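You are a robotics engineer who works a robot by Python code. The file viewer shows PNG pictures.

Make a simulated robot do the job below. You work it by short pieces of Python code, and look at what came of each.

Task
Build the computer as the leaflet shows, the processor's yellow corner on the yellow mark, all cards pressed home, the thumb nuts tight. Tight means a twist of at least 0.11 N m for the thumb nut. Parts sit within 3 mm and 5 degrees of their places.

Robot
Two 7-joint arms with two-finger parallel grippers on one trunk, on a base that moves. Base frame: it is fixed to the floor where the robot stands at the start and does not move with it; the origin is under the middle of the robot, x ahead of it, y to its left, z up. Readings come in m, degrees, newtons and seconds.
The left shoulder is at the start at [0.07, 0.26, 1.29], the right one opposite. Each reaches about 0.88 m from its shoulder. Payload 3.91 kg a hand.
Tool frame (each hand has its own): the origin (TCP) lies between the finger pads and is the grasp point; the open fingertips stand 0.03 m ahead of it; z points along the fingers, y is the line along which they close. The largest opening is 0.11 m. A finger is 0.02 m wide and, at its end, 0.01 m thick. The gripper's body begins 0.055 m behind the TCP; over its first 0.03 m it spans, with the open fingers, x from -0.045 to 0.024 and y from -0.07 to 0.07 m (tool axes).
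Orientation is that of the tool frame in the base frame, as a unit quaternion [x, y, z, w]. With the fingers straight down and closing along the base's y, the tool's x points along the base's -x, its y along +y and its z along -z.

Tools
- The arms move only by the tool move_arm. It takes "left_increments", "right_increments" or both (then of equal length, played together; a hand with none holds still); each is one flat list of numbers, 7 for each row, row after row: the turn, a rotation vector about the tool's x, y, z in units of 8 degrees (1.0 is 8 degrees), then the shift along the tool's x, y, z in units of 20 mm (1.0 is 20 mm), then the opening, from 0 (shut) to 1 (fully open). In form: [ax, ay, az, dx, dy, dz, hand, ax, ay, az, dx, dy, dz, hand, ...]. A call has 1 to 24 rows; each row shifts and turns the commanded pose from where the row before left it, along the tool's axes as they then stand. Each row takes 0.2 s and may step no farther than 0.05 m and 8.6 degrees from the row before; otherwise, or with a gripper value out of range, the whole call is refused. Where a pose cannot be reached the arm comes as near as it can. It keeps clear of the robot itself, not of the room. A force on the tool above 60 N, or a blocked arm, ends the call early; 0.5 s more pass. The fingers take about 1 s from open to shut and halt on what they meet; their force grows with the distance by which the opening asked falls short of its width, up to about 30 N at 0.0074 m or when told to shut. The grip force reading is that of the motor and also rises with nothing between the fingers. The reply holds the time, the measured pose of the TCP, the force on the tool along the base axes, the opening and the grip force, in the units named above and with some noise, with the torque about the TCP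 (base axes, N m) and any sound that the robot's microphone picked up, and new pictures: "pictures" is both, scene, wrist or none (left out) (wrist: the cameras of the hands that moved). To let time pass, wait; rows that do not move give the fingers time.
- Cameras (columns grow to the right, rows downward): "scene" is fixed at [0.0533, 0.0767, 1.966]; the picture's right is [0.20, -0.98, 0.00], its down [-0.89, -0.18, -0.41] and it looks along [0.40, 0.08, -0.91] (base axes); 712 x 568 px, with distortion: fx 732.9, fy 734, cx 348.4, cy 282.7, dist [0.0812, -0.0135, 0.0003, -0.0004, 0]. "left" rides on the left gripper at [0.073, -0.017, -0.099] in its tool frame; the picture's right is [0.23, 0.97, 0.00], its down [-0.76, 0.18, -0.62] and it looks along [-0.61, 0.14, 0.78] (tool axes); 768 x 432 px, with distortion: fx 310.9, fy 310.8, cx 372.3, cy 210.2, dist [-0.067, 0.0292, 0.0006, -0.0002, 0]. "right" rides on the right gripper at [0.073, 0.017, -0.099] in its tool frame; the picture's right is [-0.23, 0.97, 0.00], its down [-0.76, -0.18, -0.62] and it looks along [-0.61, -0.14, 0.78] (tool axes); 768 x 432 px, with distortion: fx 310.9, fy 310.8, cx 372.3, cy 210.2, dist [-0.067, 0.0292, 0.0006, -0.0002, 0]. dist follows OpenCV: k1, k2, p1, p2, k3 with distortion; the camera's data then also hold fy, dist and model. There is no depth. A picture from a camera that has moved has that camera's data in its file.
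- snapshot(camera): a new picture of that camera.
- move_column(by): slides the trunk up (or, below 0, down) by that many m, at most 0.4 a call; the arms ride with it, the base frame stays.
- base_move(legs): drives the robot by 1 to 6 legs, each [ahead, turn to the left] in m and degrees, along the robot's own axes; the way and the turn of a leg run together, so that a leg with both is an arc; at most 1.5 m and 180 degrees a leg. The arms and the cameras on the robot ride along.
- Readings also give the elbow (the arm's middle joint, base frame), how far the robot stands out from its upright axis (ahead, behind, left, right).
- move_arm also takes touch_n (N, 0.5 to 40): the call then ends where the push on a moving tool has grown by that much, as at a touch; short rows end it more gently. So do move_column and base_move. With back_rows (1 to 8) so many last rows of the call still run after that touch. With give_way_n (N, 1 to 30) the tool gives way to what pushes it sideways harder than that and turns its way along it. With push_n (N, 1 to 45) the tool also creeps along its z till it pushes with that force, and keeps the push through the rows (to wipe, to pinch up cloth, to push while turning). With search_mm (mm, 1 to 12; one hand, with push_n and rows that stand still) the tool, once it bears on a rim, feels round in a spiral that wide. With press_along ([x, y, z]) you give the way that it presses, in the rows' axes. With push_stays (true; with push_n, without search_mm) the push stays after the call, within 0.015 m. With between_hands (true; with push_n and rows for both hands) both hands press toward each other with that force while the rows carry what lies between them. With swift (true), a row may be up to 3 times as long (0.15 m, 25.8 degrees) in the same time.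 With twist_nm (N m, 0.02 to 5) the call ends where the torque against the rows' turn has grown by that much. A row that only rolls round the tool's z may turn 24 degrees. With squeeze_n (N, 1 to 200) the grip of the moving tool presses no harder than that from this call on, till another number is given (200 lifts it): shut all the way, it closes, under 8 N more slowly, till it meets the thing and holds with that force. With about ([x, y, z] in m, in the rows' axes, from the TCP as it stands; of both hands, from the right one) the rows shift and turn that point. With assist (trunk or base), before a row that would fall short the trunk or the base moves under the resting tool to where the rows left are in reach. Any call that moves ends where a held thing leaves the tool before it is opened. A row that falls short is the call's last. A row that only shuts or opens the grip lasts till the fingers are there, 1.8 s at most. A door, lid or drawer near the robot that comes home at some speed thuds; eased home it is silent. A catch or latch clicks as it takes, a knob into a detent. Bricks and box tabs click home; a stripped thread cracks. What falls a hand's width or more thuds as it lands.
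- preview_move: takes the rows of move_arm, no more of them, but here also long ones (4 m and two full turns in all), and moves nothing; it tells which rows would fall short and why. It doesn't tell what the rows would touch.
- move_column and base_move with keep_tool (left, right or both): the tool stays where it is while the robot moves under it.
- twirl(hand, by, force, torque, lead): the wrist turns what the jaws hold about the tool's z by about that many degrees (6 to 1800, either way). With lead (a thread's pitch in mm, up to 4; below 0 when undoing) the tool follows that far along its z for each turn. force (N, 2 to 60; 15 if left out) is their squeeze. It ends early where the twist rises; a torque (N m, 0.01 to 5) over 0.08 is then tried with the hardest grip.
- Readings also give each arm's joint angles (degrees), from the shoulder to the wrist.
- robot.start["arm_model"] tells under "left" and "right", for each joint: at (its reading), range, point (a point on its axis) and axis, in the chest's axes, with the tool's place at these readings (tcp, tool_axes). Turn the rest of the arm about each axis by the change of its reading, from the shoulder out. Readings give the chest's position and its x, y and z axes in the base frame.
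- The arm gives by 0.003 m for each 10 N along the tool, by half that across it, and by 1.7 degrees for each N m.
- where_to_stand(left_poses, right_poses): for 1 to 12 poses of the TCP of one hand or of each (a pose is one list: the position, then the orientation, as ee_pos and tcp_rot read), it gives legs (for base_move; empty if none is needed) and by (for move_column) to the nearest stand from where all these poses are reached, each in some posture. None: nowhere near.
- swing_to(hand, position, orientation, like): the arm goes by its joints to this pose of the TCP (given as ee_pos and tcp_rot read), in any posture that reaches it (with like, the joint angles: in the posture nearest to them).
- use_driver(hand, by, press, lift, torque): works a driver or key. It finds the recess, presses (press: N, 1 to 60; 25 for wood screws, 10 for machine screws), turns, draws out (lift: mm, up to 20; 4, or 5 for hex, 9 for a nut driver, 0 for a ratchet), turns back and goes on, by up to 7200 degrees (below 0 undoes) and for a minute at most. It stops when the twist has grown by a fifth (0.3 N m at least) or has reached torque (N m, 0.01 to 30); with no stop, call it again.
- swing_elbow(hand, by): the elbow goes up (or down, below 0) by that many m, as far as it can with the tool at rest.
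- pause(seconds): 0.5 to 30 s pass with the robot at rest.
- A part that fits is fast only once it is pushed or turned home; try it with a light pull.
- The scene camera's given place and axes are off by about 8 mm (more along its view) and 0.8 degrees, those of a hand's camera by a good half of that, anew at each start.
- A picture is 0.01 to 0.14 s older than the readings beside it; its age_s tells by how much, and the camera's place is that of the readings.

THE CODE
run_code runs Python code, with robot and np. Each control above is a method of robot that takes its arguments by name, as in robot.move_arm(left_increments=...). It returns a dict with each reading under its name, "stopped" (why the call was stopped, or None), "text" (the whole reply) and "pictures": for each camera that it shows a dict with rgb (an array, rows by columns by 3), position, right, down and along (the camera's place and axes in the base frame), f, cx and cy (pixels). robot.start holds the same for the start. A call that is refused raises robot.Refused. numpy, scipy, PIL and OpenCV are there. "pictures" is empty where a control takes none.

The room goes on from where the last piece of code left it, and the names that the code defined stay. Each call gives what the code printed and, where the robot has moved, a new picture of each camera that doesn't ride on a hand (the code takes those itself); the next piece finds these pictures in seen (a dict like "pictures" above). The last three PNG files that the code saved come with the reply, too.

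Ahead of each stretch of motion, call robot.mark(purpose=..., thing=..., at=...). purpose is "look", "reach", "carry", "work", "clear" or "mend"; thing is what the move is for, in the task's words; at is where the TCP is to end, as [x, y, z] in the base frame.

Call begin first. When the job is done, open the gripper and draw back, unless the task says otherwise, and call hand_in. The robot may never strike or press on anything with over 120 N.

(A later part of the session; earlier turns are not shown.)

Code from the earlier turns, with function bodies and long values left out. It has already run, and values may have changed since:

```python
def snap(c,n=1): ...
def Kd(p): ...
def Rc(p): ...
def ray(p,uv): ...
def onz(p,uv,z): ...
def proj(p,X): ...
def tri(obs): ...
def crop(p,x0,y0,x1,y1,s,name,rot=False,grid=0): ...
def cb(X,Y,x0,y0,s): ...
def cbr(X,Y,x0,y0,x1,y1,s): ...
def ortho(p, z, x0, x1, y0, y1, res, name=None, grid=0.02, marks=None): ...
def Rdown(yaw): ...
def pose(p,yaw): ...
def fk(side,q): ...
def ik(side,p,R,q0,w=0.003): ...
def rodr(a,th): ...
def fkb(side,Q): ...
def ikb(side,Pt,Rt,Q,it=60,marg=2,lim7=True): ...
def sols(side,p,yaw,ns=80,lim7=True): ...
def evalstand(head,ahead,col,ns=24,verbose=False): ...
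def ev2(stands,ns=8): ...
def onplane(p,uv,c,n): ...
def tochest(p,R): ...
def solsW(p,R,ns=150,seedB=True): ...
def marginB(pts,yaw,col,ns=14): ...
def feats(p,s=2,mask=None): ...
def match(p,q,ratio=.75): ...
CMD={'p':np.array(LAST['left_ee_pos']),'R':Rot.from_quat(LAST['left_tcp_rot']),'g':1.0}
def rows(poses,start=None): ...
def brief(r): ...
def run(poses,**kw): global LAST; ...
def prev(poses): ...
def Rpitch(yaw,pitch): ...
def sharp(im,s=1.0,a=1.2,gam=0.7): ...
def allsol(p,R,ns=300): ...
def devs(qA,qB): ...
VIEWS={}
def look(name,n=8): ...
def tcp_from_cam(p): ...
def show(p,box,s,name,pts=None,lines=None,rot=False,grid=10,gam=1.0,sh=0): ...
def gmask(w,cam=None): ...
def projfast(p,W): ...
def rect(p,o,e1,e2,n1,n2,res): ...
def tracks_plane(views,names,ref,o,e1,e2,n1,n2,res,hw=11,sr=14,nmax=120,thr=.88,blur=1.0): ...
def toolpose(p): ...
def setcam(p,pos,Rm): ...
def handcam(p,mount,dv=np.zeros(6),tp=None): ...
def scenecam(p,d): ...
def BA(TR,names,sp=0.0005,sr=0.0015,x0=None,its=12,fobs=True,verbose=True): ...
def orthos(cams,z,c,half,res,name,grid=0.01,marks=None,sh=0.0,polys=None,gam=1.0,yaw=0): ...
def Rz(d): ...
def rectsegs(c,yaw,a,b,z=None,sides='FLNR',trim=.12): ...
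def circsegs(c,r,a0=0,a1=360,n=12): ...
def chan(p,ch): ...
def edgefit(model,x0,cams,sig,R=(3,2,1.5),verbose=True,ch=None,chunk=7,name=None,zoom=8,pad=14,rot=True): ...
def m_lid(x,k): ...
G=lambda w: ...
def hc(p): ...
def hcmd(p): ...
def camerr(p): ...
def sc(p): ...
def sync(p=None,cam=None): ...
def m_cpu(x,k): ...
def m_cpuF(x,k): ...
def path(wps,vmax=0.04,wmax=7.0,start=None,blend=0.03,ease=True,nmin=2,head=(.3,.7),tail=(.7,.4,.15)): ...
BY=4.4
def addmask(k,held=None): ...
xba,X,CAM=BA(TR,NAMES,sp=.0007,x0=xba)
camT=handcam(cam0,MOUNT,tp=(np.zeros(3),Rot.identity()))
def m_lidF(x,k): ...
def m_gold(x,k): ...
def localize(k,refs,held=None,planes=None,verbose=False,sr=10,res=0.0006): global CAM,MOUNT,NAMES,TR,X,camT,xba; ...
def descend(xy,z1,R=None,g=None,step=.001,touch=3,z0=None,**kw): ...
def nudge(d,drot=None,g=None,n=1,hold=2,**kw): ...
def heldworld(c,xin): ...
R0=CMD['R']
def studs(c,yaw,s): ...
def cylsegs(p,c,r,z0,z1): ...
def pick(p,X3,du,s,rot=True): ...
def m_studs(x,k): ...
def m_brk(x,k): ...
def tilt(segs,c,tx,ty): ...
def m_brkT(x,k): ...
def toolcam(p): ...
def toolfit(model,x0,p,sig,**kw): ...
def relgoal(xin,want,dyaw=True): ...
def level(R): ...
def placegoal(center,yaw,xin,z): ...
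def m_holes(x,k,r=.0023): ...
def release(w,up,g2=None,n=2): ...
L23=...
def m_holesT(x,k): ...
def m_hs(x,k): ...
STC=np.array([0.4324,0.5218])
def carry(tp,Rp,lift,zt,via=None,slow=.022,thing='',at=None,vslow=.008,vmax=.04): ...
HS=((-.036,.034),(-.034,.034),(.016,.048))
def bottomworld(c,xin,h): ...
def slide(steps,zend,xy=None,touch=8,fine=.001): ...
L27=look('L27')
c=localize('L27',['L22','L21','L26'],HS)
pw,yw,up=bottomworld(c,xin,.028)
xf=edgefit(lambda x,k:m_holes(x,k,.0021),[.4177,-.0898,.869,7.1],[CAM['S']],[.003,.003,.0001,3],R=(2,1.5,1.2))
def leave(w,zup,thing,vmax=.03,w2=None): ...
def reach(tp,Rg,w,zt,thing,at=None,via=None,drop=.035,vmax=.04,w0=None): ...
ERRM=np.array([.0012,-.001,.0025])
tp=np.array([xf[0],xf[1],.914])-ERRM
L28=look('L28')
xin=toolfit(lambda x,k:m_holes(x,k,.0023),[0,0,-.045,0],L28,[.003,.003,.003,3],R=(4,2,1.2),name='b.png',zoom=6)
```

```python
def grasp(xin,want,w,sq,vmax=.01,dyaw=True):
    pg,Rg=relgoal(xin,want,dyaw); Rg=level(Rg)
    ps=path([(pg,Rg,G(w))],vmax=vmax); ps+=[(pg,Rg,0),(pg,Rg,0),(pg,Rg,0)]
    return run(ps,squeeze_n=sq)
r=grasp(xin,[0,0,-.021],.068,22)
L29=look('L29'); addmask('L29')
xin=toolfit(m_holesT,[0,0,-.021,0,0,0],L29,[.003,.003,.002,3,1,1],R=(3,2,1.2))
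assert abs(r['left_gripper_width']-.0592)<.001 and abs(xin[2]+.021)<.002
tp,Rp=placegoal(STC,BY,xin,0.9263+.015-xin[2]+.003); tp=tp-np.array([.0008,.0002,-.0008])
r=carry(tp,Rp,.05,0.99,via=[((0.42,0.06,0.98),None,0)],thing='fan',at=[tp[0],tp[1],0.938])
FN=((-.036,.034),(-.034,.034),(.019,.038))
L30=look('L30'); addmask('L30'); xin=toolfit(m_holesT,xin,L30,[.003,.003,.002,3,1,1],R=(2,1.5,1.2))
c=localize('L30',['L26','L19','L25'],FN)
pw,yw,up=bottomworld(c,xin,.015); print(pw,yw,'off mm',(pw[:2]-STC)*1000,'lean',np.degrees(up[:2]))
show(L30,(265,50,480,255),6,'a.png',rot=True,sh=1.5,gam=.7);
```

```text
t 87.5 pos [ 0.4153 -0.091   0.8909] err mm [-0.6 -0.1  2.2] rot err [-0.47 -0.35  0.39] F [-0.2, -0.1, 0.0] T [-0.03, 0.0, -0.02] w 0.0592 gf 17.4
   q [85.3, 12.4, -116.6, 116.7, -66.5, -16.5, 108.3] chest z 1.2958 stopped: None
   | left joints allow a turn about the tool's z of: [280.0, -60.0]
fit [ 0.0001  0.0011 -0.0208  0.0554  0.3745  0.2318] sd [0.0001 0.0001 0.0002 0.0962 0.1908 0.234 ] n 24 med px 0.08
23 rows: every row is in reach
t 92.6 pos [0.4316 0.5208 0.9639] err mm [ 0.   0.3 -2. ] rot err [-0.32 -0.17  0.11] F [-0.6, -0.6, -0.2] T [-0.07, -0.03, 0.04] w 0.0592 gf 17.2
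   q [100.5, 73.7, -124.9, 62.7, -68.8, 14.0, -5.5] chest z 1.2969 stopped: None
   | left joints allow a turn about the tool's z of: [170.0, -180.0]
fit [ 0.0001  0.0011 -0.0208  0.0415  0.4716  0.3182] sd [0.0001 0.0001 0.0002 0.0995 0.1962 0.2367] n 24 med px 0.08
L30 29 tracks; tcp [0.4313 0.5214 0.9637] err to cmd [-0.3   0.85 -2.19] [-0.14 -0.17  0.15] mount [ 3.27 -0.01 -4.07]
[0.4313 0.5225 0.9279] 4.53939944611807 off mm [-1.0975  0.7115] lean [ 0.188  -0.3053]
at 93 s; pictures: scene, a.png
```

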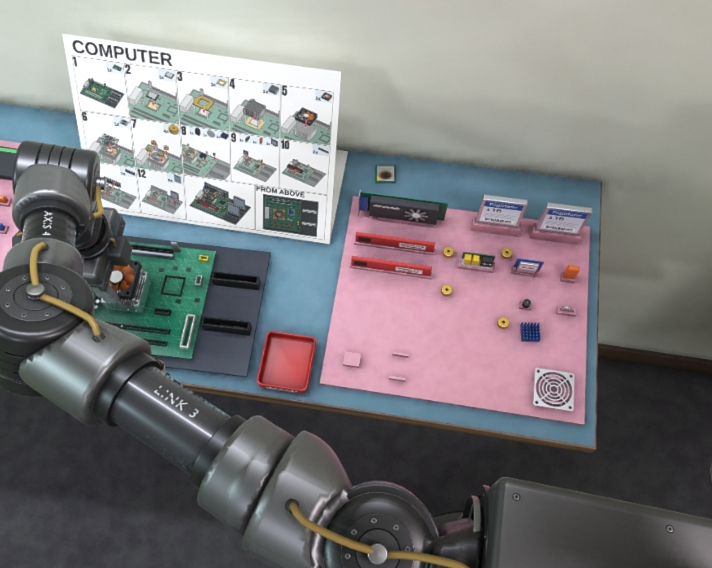

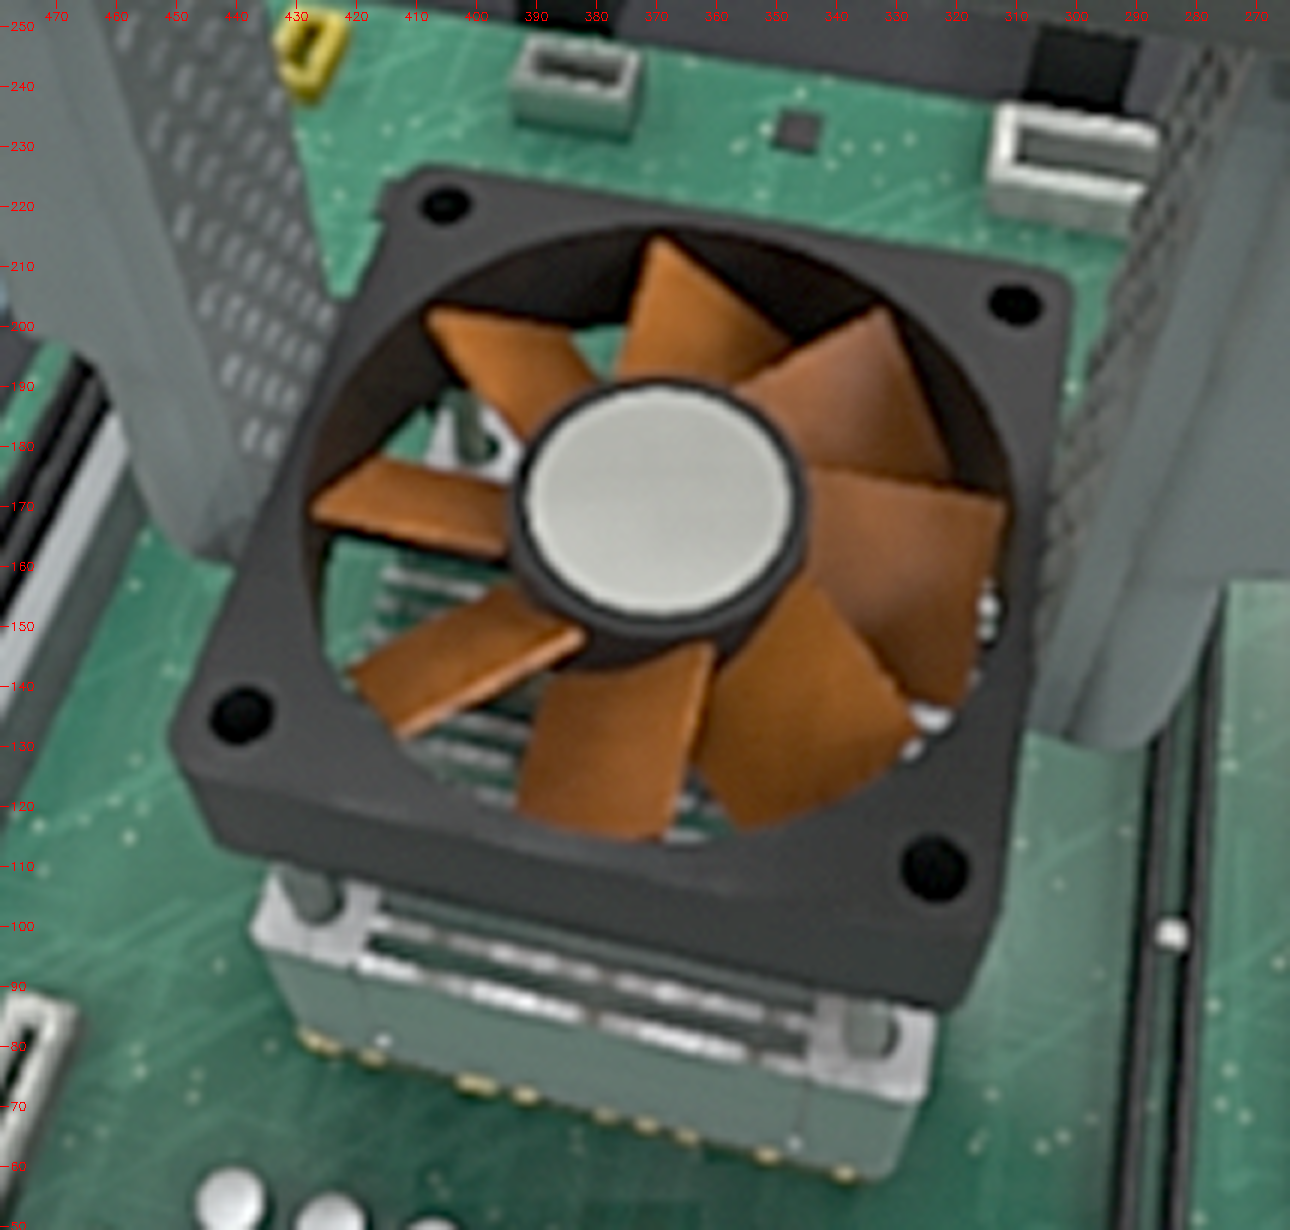

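```python
CMD['R']=Rz(BY-yw)*CMD['R'] if False else CMD['R']
d=STC-pw[:2]+[0,-.0001]
r=slide([.0001,.0005,.001,.001,.0012,.0015]+[.002]*9+[.0015],CMD['p'][2]-.031,xy=CMD['p'][:2]+d*[.85,.85],touch=9)
L31=look('L31'); addmask('L31'); xin=toolfit(m_holesT,xin,L31,[.003,.003,.002,3,1,1],R=(2,1.5,1.2))
c=localize('L31',['L27','L21','L30'],FN)
pw,yw,up=bottomworld(c,xin,.015); print(pw,yw,'off mm',(pw[:2]-STC)*1000,'lean',np.degrees(up[:2]))
show(L31,(265,50,480,255),6,'a.png',rot=True,sh=1.5,gam=.7);
```

```text
22 rows
t 97.7 pos [0.4328 0.52   0.9394] err mm [0.3 0.2 4.3] rot err [-0.32 -0.17  0.11] F [0.9, 1.4, 0.7] T [-0.02, -0.02, -0.02] w 0.0592 gf 18.0
   q [93.5, 72.8, -121.0, 61.1, -65.6, 14.1, -5.2] chest z 1.2958 stopped: stopped in row 22 (left hand): the force on the tool changed by as much as was asked; the commanded pose now lies on the row's line, as far along as the tool got
   | left joints allow a turn about the tool's z of: [170.0, -180.0]
   | stopped in row 22 (left hand): the force on the tool changed by as much as was asked; the commanded pose now lies on the row's line, as far along as the tool got
fit [ 0.0004  0.0015 -0.0203  0.0761  0.501   0.9666] sd [0.0001 0.0001 0.0003 0.1622 0.2417 0.3603] n 23 med px 0.33
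L31 31 tracks; tcp [0.4325 0.5201 0.9379] err to cmd [ 0.01  0.28 -1.54] [-0.06 -0.21  0.07] mount [ 3.27 -0.   -4.05]
[0.4327 0.5218 0.9025] 4.488514102079092 off mm [ 0.2757 -0.0155] lean [ 0.7915 -0.3689]
at 98 s; pictures: scene, a.png
```

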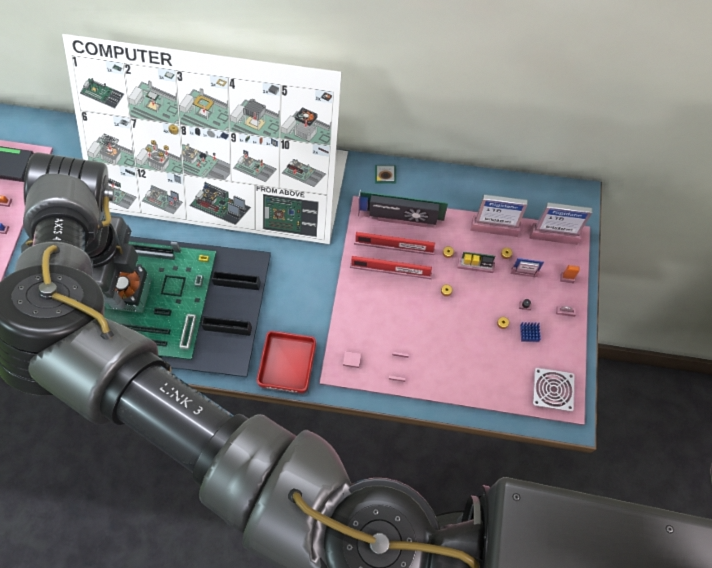

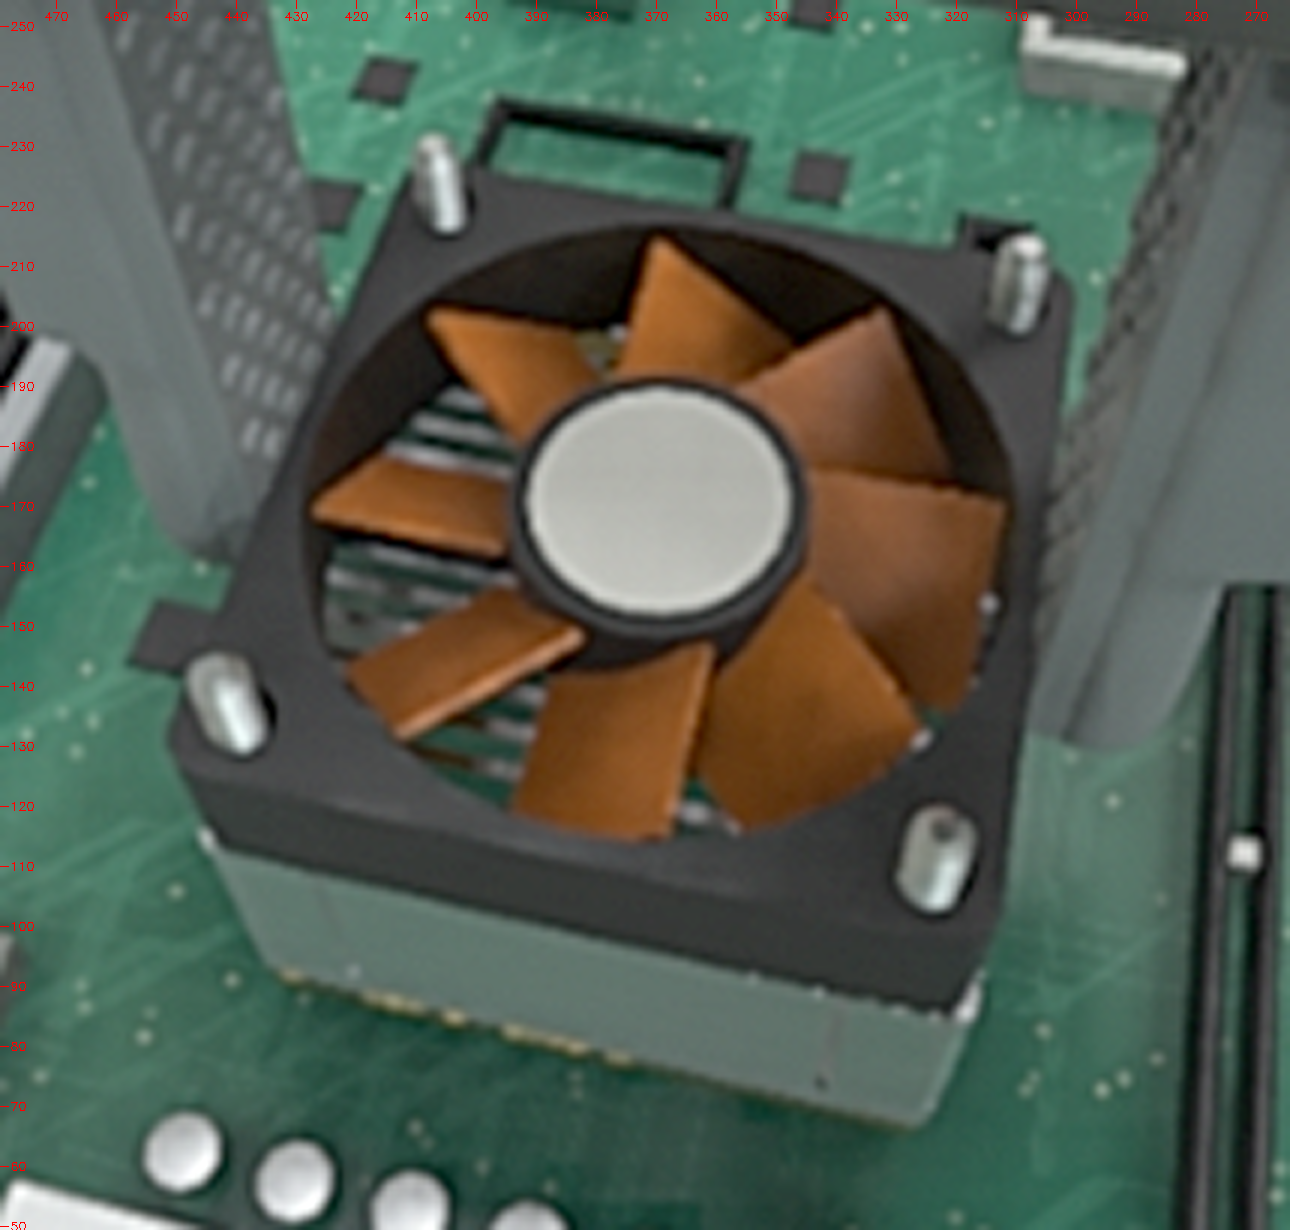

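```python
CMD['p'][2]=c['tcp'][2]+.0008
orthos([CAM['S'],hc(L28)],0.8632,(0.41,-0.165),0.045,0.00018,'c.png',sh=1)
def m_gr(x,k): return m_holes(x,k,.0023)+rectsegs(x[:3],x[3],.0603,.0603,trim=.1)
g0=onz(CAM['S'],[[537.8,370.5],[570.4,375.2],[536.3,401.7],[569.7,407]],.8632); print(g0,g0.mean(0)); yw0=np.degrees(np.arctan2(*( (g0[0]+g0[1]-g0[2]-g0[3])[[1,0]]))); print(yw0)
xg=edgefit(m_gr,[*g0.mean(0),yw0],[CAM['S']],[.003,.003,.0001,3],R=(2,1.5,1.2))
leave(.068,.975,'fan')
ERRM=np.array([.0005,.0003,.0015])
tp=np.array([xg[0],xg[1],.910])-ERRM
r=reach(tp,Rdown(-90+xg[3]),.074,.98,'grille',at=[xg[0],xg[1],.89])
L32=look('L32'); camerr(L32); addmask('L32')
xin=toolfit(m_gr,[0,0,-.047,0],L32,[.003,.003,.003,3],R=(4,2,1.2),name='b.png',zoom=6)
crop(L32,100,0,668,300,2.5,'a.png',rot=True)
```

```text
[[ 0.4381 -0.1432  0.8632]
 [ 0.4408 -0.1929  0.8632]
 [ 0.3881 -0.1458  0.8632]
 [ 0.3903 -0.1958  0.8632]] [ 0.4143 -0.1694  0.8632]
3.078748252754897
fit [ 0.4139 -0.1695  0.8632  2.8939] sd [0.0001 0.0001 0.0001 0.2806] n 42 med px 0.09
t 99.2 pos [0.4337 0.5188 0.9734] err mm [ 1.2 -1.  -1.6] rot err [-0.31 -0.34  0.11] F [-0.5, 0.5, 0.1] T [-0.01, 0.0, -0.01] w 0.0683 gf 0.0
   q [99.2, 74.2, -119.7, 62.2, -72.2, 12.0, -6.9] chest z 1.2959 stopped: None
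   | left joints allow a turn about the tool's z of: [170.0, -180.0]
20 rows: every row is in reach
t 103.8 pos [ 0.4153 -0.17    0.9099] err mm [ 1.9 -0.2  1.4] rot err [-0.24 -0.09  0.02] F [-0.8, -0.7, 0.8] T [0.02, 0.03, 0.01] w 0.0743 gf 0.0
   q [89.4, -0.4, -115.2, 110.9, -66.4, -9.5, 111.8] chest z 1.2894 stopped: None
   | left joints allow a turn about the tool's z of: [290.0, -60.0]
cam-derived tcp err mm [ 1.16 -0.28  0.92] rot [ 0.01 -0.09  0.08]
fit [-0.0007  0.0011 -0.0464 -0.2779] sd [0.     0.0001 0.0001 0.0635] n 74 med px 0.11
at 104 s; pictures: scene, c.png, b.png, a.png
```

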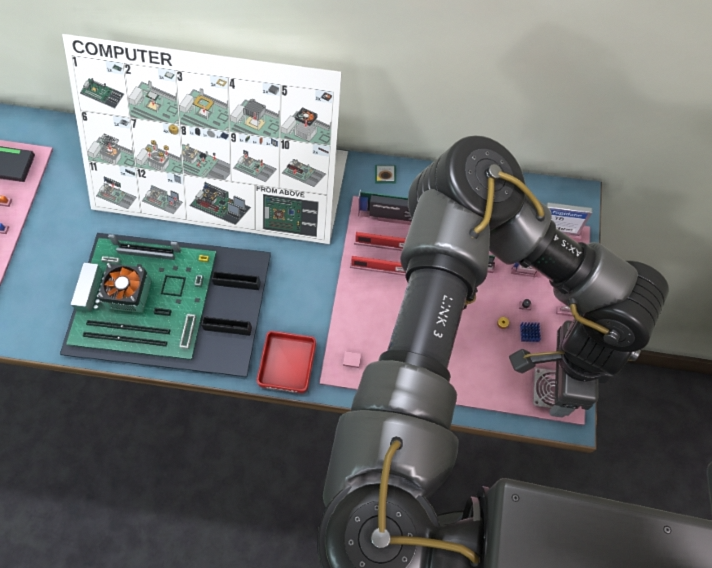

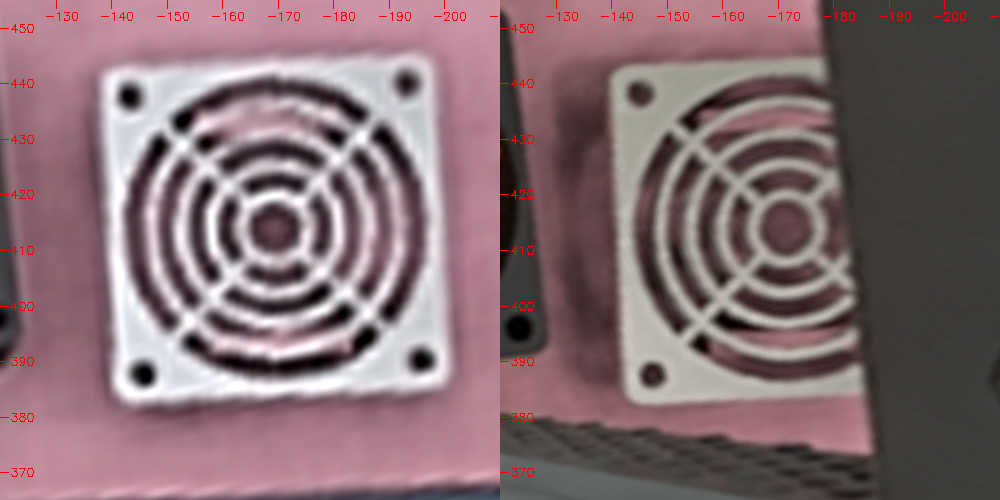

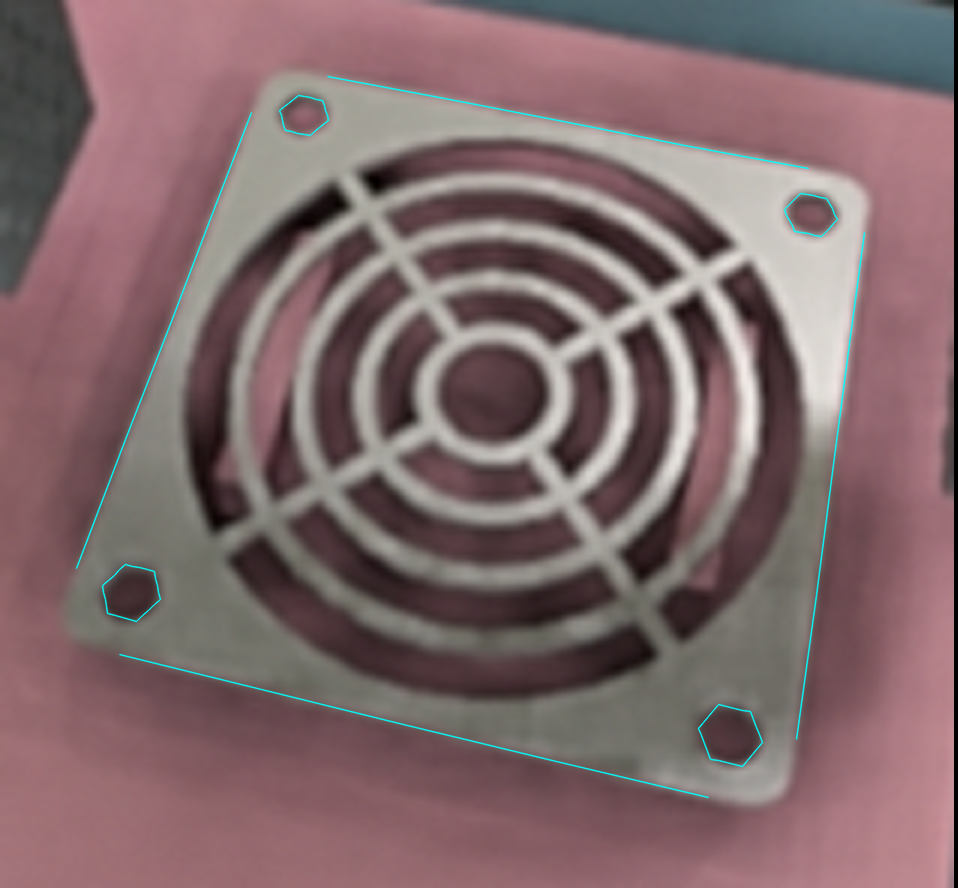

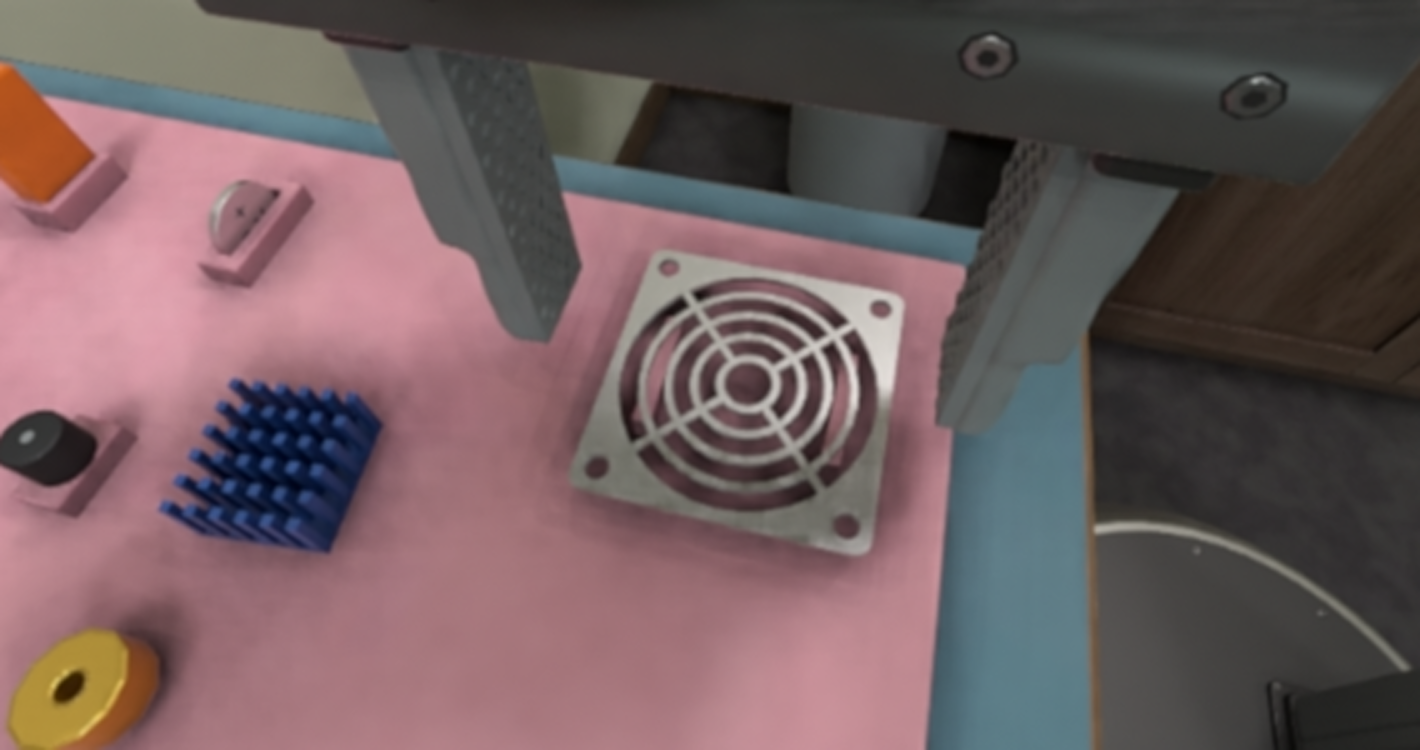

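```python
def m_grT(x,k): return tilt(m_gr(x,k),x[:3],x[4],x[5])
r=grasp(xin,[0,0,-.0275],.068,20)
L33=look('L33'); addmask('L33')
xin=toolfit(m_grT,[0,0,-.0275,0,0,0],L33,[.003,.003,.002,3,1,1],R=(3,2,1.2))
assert abs(r['left_gripper_width']-.0592)<.001 and abs(xin[2]+.0275)<.0015
tp,Rp=placegoal(STC,BY,xin,0.9263+.0013-xin[2]+.003); tp=tp-np.array([.0003,.0005,-.0015])
r=carry(tp,Rp,.05,0.985,via=[((0.418,0.0,0.975),None,0)],thing='grille',at=[tp[0],tp[1],0.947])
GR=((-.034,.034),(-.034,.034),(.025,.031))
L34=look('L34'); addmask('L34'); xin=toolfit(m_grT,xin,L34,[.003,.003,.002,3,1,1],R=(2,1.5,1.2))
c=localize('L34',['L26','L19','L30'],GR)
pw,yw,up=bottomworld(c,xin,.0013); print(pw,yw,'off mm',(pw[:2]-STC)*1000,'lean',np.degrees(up[:2]))
show(L34,(265,50,480,255),6,'a.png',rot=True,sh=1.5,gam=.7);
```

```text
t 106.5 pos [ 0.4132 -0.169   0.8906] err mm [ 0.6 -0.2  1. ] rot err [-0.08 -0.24 -0.19] F [0.2, -0.1, 0.1] T [-0.01, 0.02, -0.03] w 0.0591 gf 17.4
   q [87.0, -0.5, -116.6, 109.2, -65.5, -11.4, 109.7] chest z 1.2894 stopped: None
   | left joints allow a turn about the tool's z of: [290.0, -60.0]
fit [ 0.0001 -0.0008 -0.027   0.0238 -0.1754  0.0133] sd [0.0001 0.0001 0.0002 0.0958 0.1477 0.2198] n 57 med px 0.13
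25 rows: every row is in reach
t 112.4 pos [0.4323 0.5204 0.9569] err mm [ 0.4 -1.7 -2.2] rot err [-0.08 -0.08 -0.08] F [-0.1, 0.3, 0.1] T [0.0, -0.04, -0.01] w 0.0591 gf 17.4
   q [99.0, 73.2, -124.5, 62.1, -67.8, 14.3, -5.5] chest z 1.2963 stopped: None
   | left joints allow a turn about the tool's z of: [170.0, -180.0]
fit [ 0.0001 -0.0006 -0.0268 -0.2346 -0.3123  0.2367] sd [0.0001 0.0001 0.0002 0.0966 0.162  0.2075] n 57 med px 0.15
L34 31 tracks; tcp [0.4329 0.5211 0.9573] err to cmd [ 0.96 -0.97 -1.86] [-0.01 -0.08 -0.14] mount [ 3.29  0.01 -4.05]
[0.4331 0.5206 0.9292] 4.000013000948974 off mm [ 0.6699 -1.2399] lean [0.1337 0.3433]
at 112 s; pictures: scene, a.png
```

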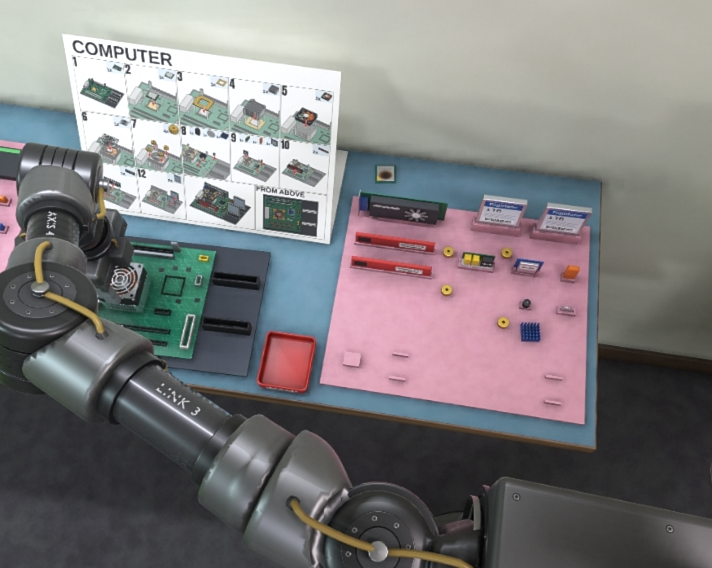

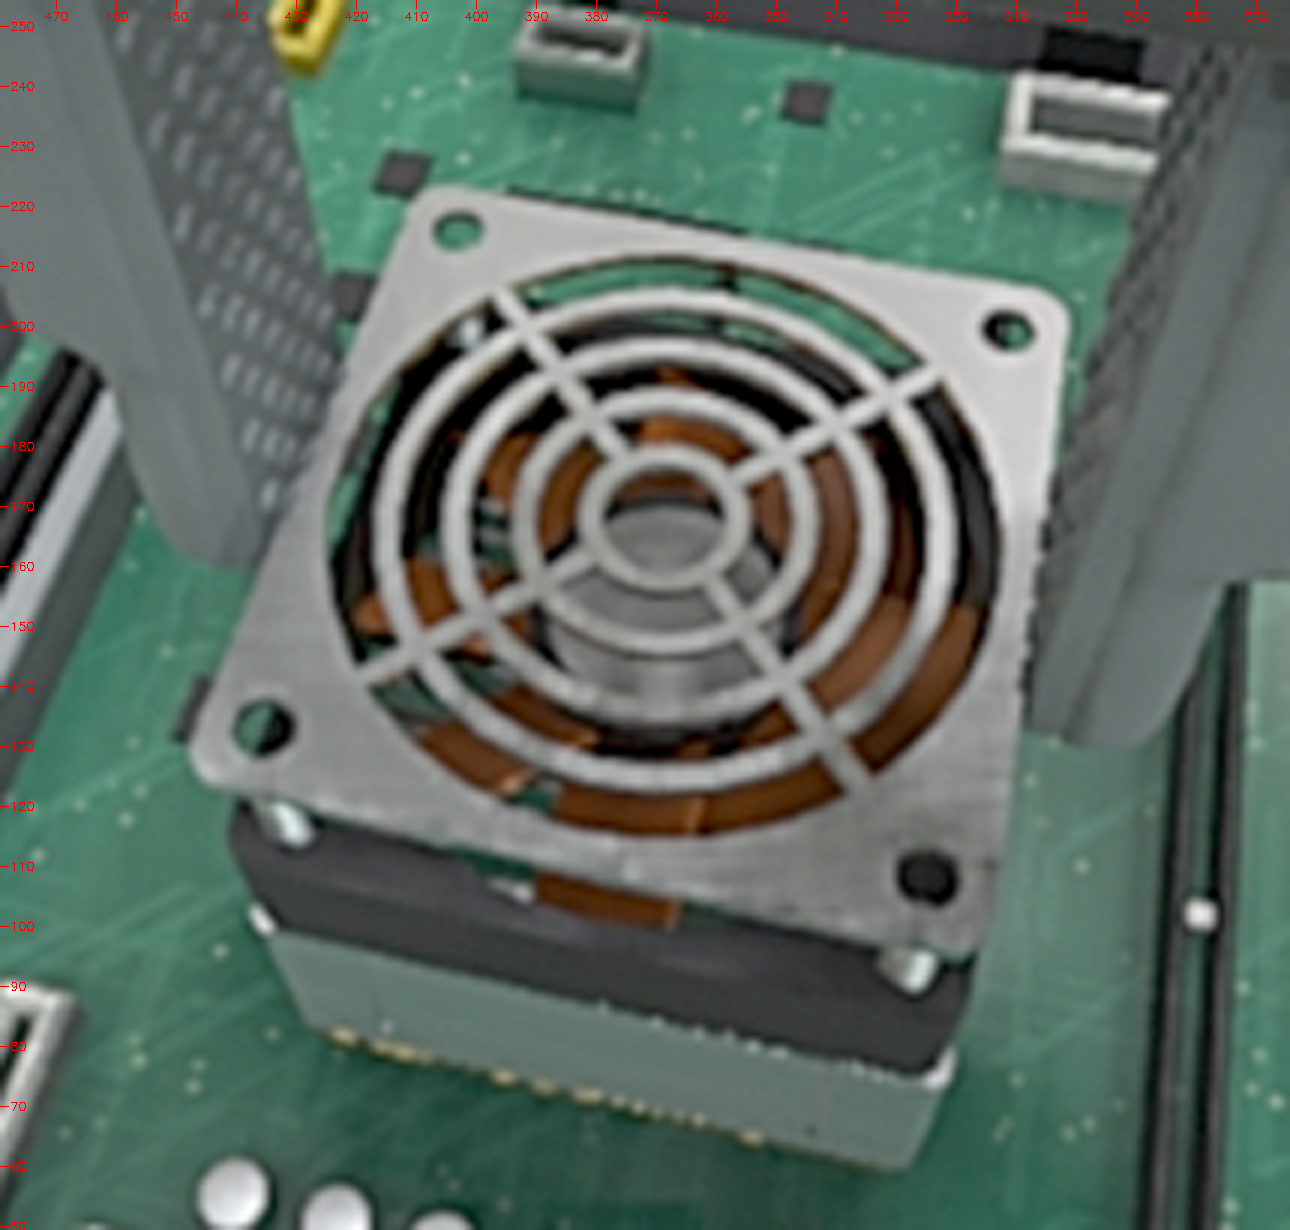

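```python
CMD['R']=Rz(.25)*CMD['R']
r=slide([.0001,.0006,.001,.001,.001,.001,.001],CMD['p'][2]-.0145,xy=CMD['p'][:2]+[-.0005,.0008],touch=5)
L35=look('L35'); addmask('L35'); xin=toolfit(m_grT,xin,L35,[.003,.003,.002,3,1,1],R=(2,1.5,1.2))
c=localize('L35',['L31','L21','L34'],GR)
pw,yw,up=bottomworld(c,xin,.0013); print(pw,yw,'off mm',(pw[:2]-STC)*1000,'lean',np.degrees(up[:2]))
show(L35,(265,50,480,255),6,'a.png',rot=True,sh=1.5,gam=.7);
```

```text
15 rows
t 115.8 pos [0.4316 0.5219 0.9495] err mm [ 0.2 -1.   4.1] rot err [-0.08 -0.08 -0.33] F [-0.6, -0.4, 0.9] T [-0.03, 0.03, 0.01] w 0.0591 gf 17.6
   q [97.1, 72.8, -124.2, 61.3, -66.3, 14.8, -5.4] chest z 1.2963 stopped: stopped in row 14 (left hand): the force on the tool changed by as much as was asked; the commanded pose now lies on the row's line, as far along as the tool got
   | left joints allow a turn about the tool's z of: [170.0, -180.0]
   | stopped in row 14 (left hand): the force on the tool changed by as much as was asked; the commanded pose now lies on the row's line, as far along as the tool got
fit [ 0.0002 -0.0008 -0.0272 -0.3625 -0.9264  0.2556] sd [0.0001 0.0001 0.0002 0.1057 0.1686 0.2563] n 57 med px 0.18
L35 31 tracks; tcp [0.4325 0.5224 0.9488] err to cmd [ 1.05 -0.52 -0.75] [-0.08 -0.09 -0.38] mount [ 3.29 -0.   -4.05]
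[0.4328 0.5216 0.9202] 3.8839614763912387 off mm [ 0.3858 -0.2337] lean [0.0917 1.0237]
at 116 s; pictures: scene, a.png
```

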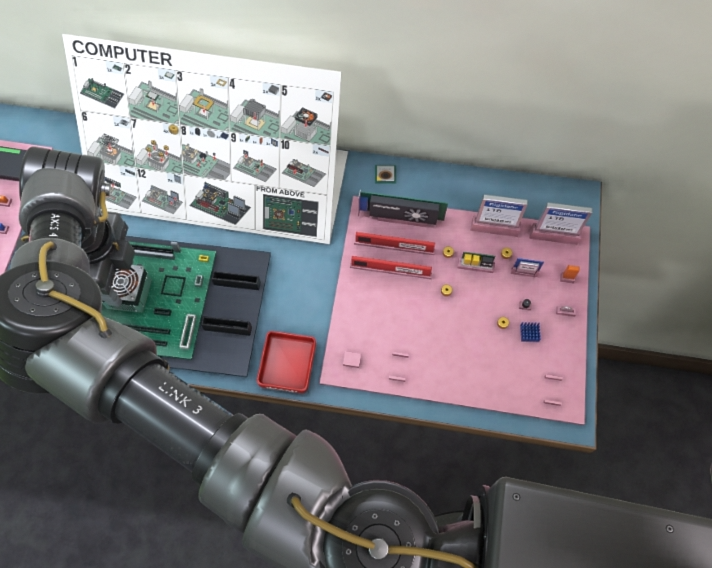

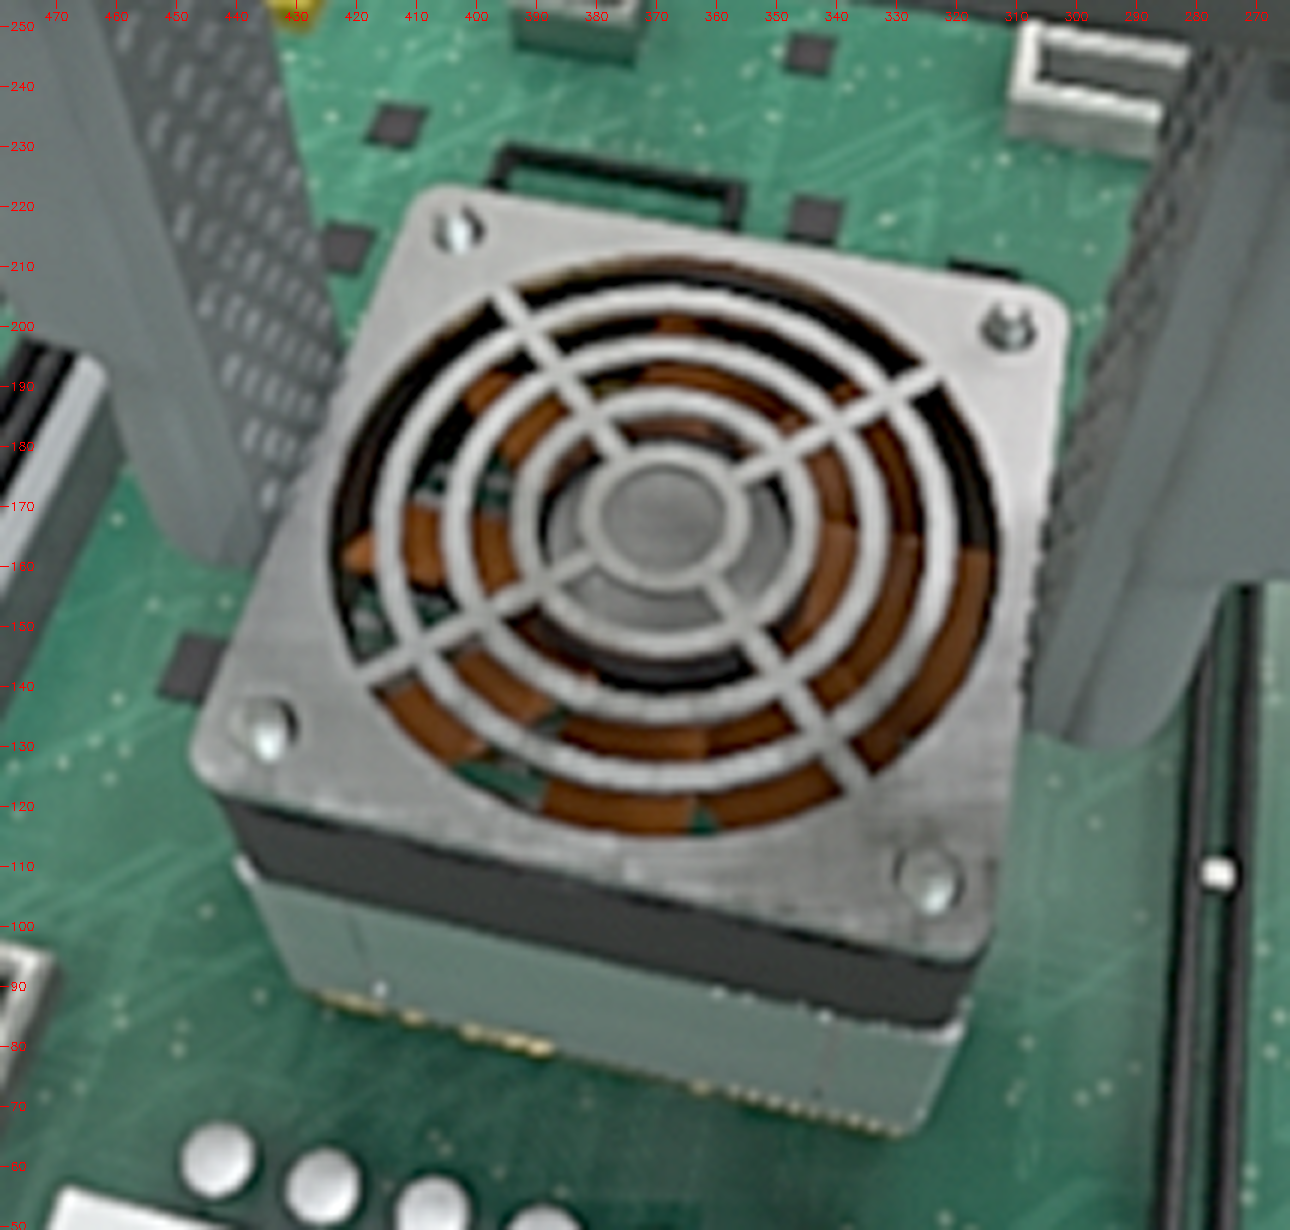

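```python
CMD['p'][2]=c['tcp'][2]+.001
leave(.068,.975,'grille')
L36=look('L36'); c=localize('L36',['L30','L34','L25'],((-.03,.03),(-.03,.03),(.045,.07)))
c['occ']=gmask(.068,camT)
def m_gr2(x,k): return tilt(rectsegs(x[:3],x[3],.0603,.0603,trim=.1)+circsegs(x[:3],x[6],n=24),x[:3],x[4],x[5])
xq=edgefit(m_gr2,[*STC,.9187,BY,0,0,.027],[c],[.002,.002,.003,2,3,3,.001],R=(3,2,1.2))
show(L36,(275,50,470,235),7,'a.png',rot=True,sh=1.5,gam=.7)
for k in ('L23','L28','L32','L17'): CAM[k]=hc(VIEWS[k])
orthos([CAM['S'],CAM['L23']],0.863,(0.57,-0.03),(0.085,0.08),0.00022,'b.png',sh=1)
show(L32,(595,0,680,60),14,'c.png',rot=True,sh=1.5,gam=.7);
```

```text
t 117.2 pos [0.4315 0.5231 0.9727] err mm [ 0.1  0.2 -2.3] rot err [ 0.01 -0.16 -0.33] F [-0.3, 0.2, -0.7] T [-0.04, 0.02, 0.02] w 0.0678 gf 0.1
   q [101.0, 73.6, -123.6, 61.6, -70.7, 13.6, -7.0] chest z 1.2963 stopped: None
   | left joints allow a turn about the tool's z of: [170.0, -180.0]
L36 33 tracks; tcp [0.4324 0.5239 0.9727] err to cmd [ 0.96  0.97 -2.32] [-0.04 -0.23 -0.34] mount [ 3.3  -0.   -4.07]
fit [ 0.4325  0.5225  0.919   4.1169 -0.6035  0.1209  0.0271] sd [0.     0.0001 0.0002 0.1022 0.1481 0.2315 0.    ] n 96 med px 0.08
at 117 s; pictures: scene, a.png, b.png, c.png
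```

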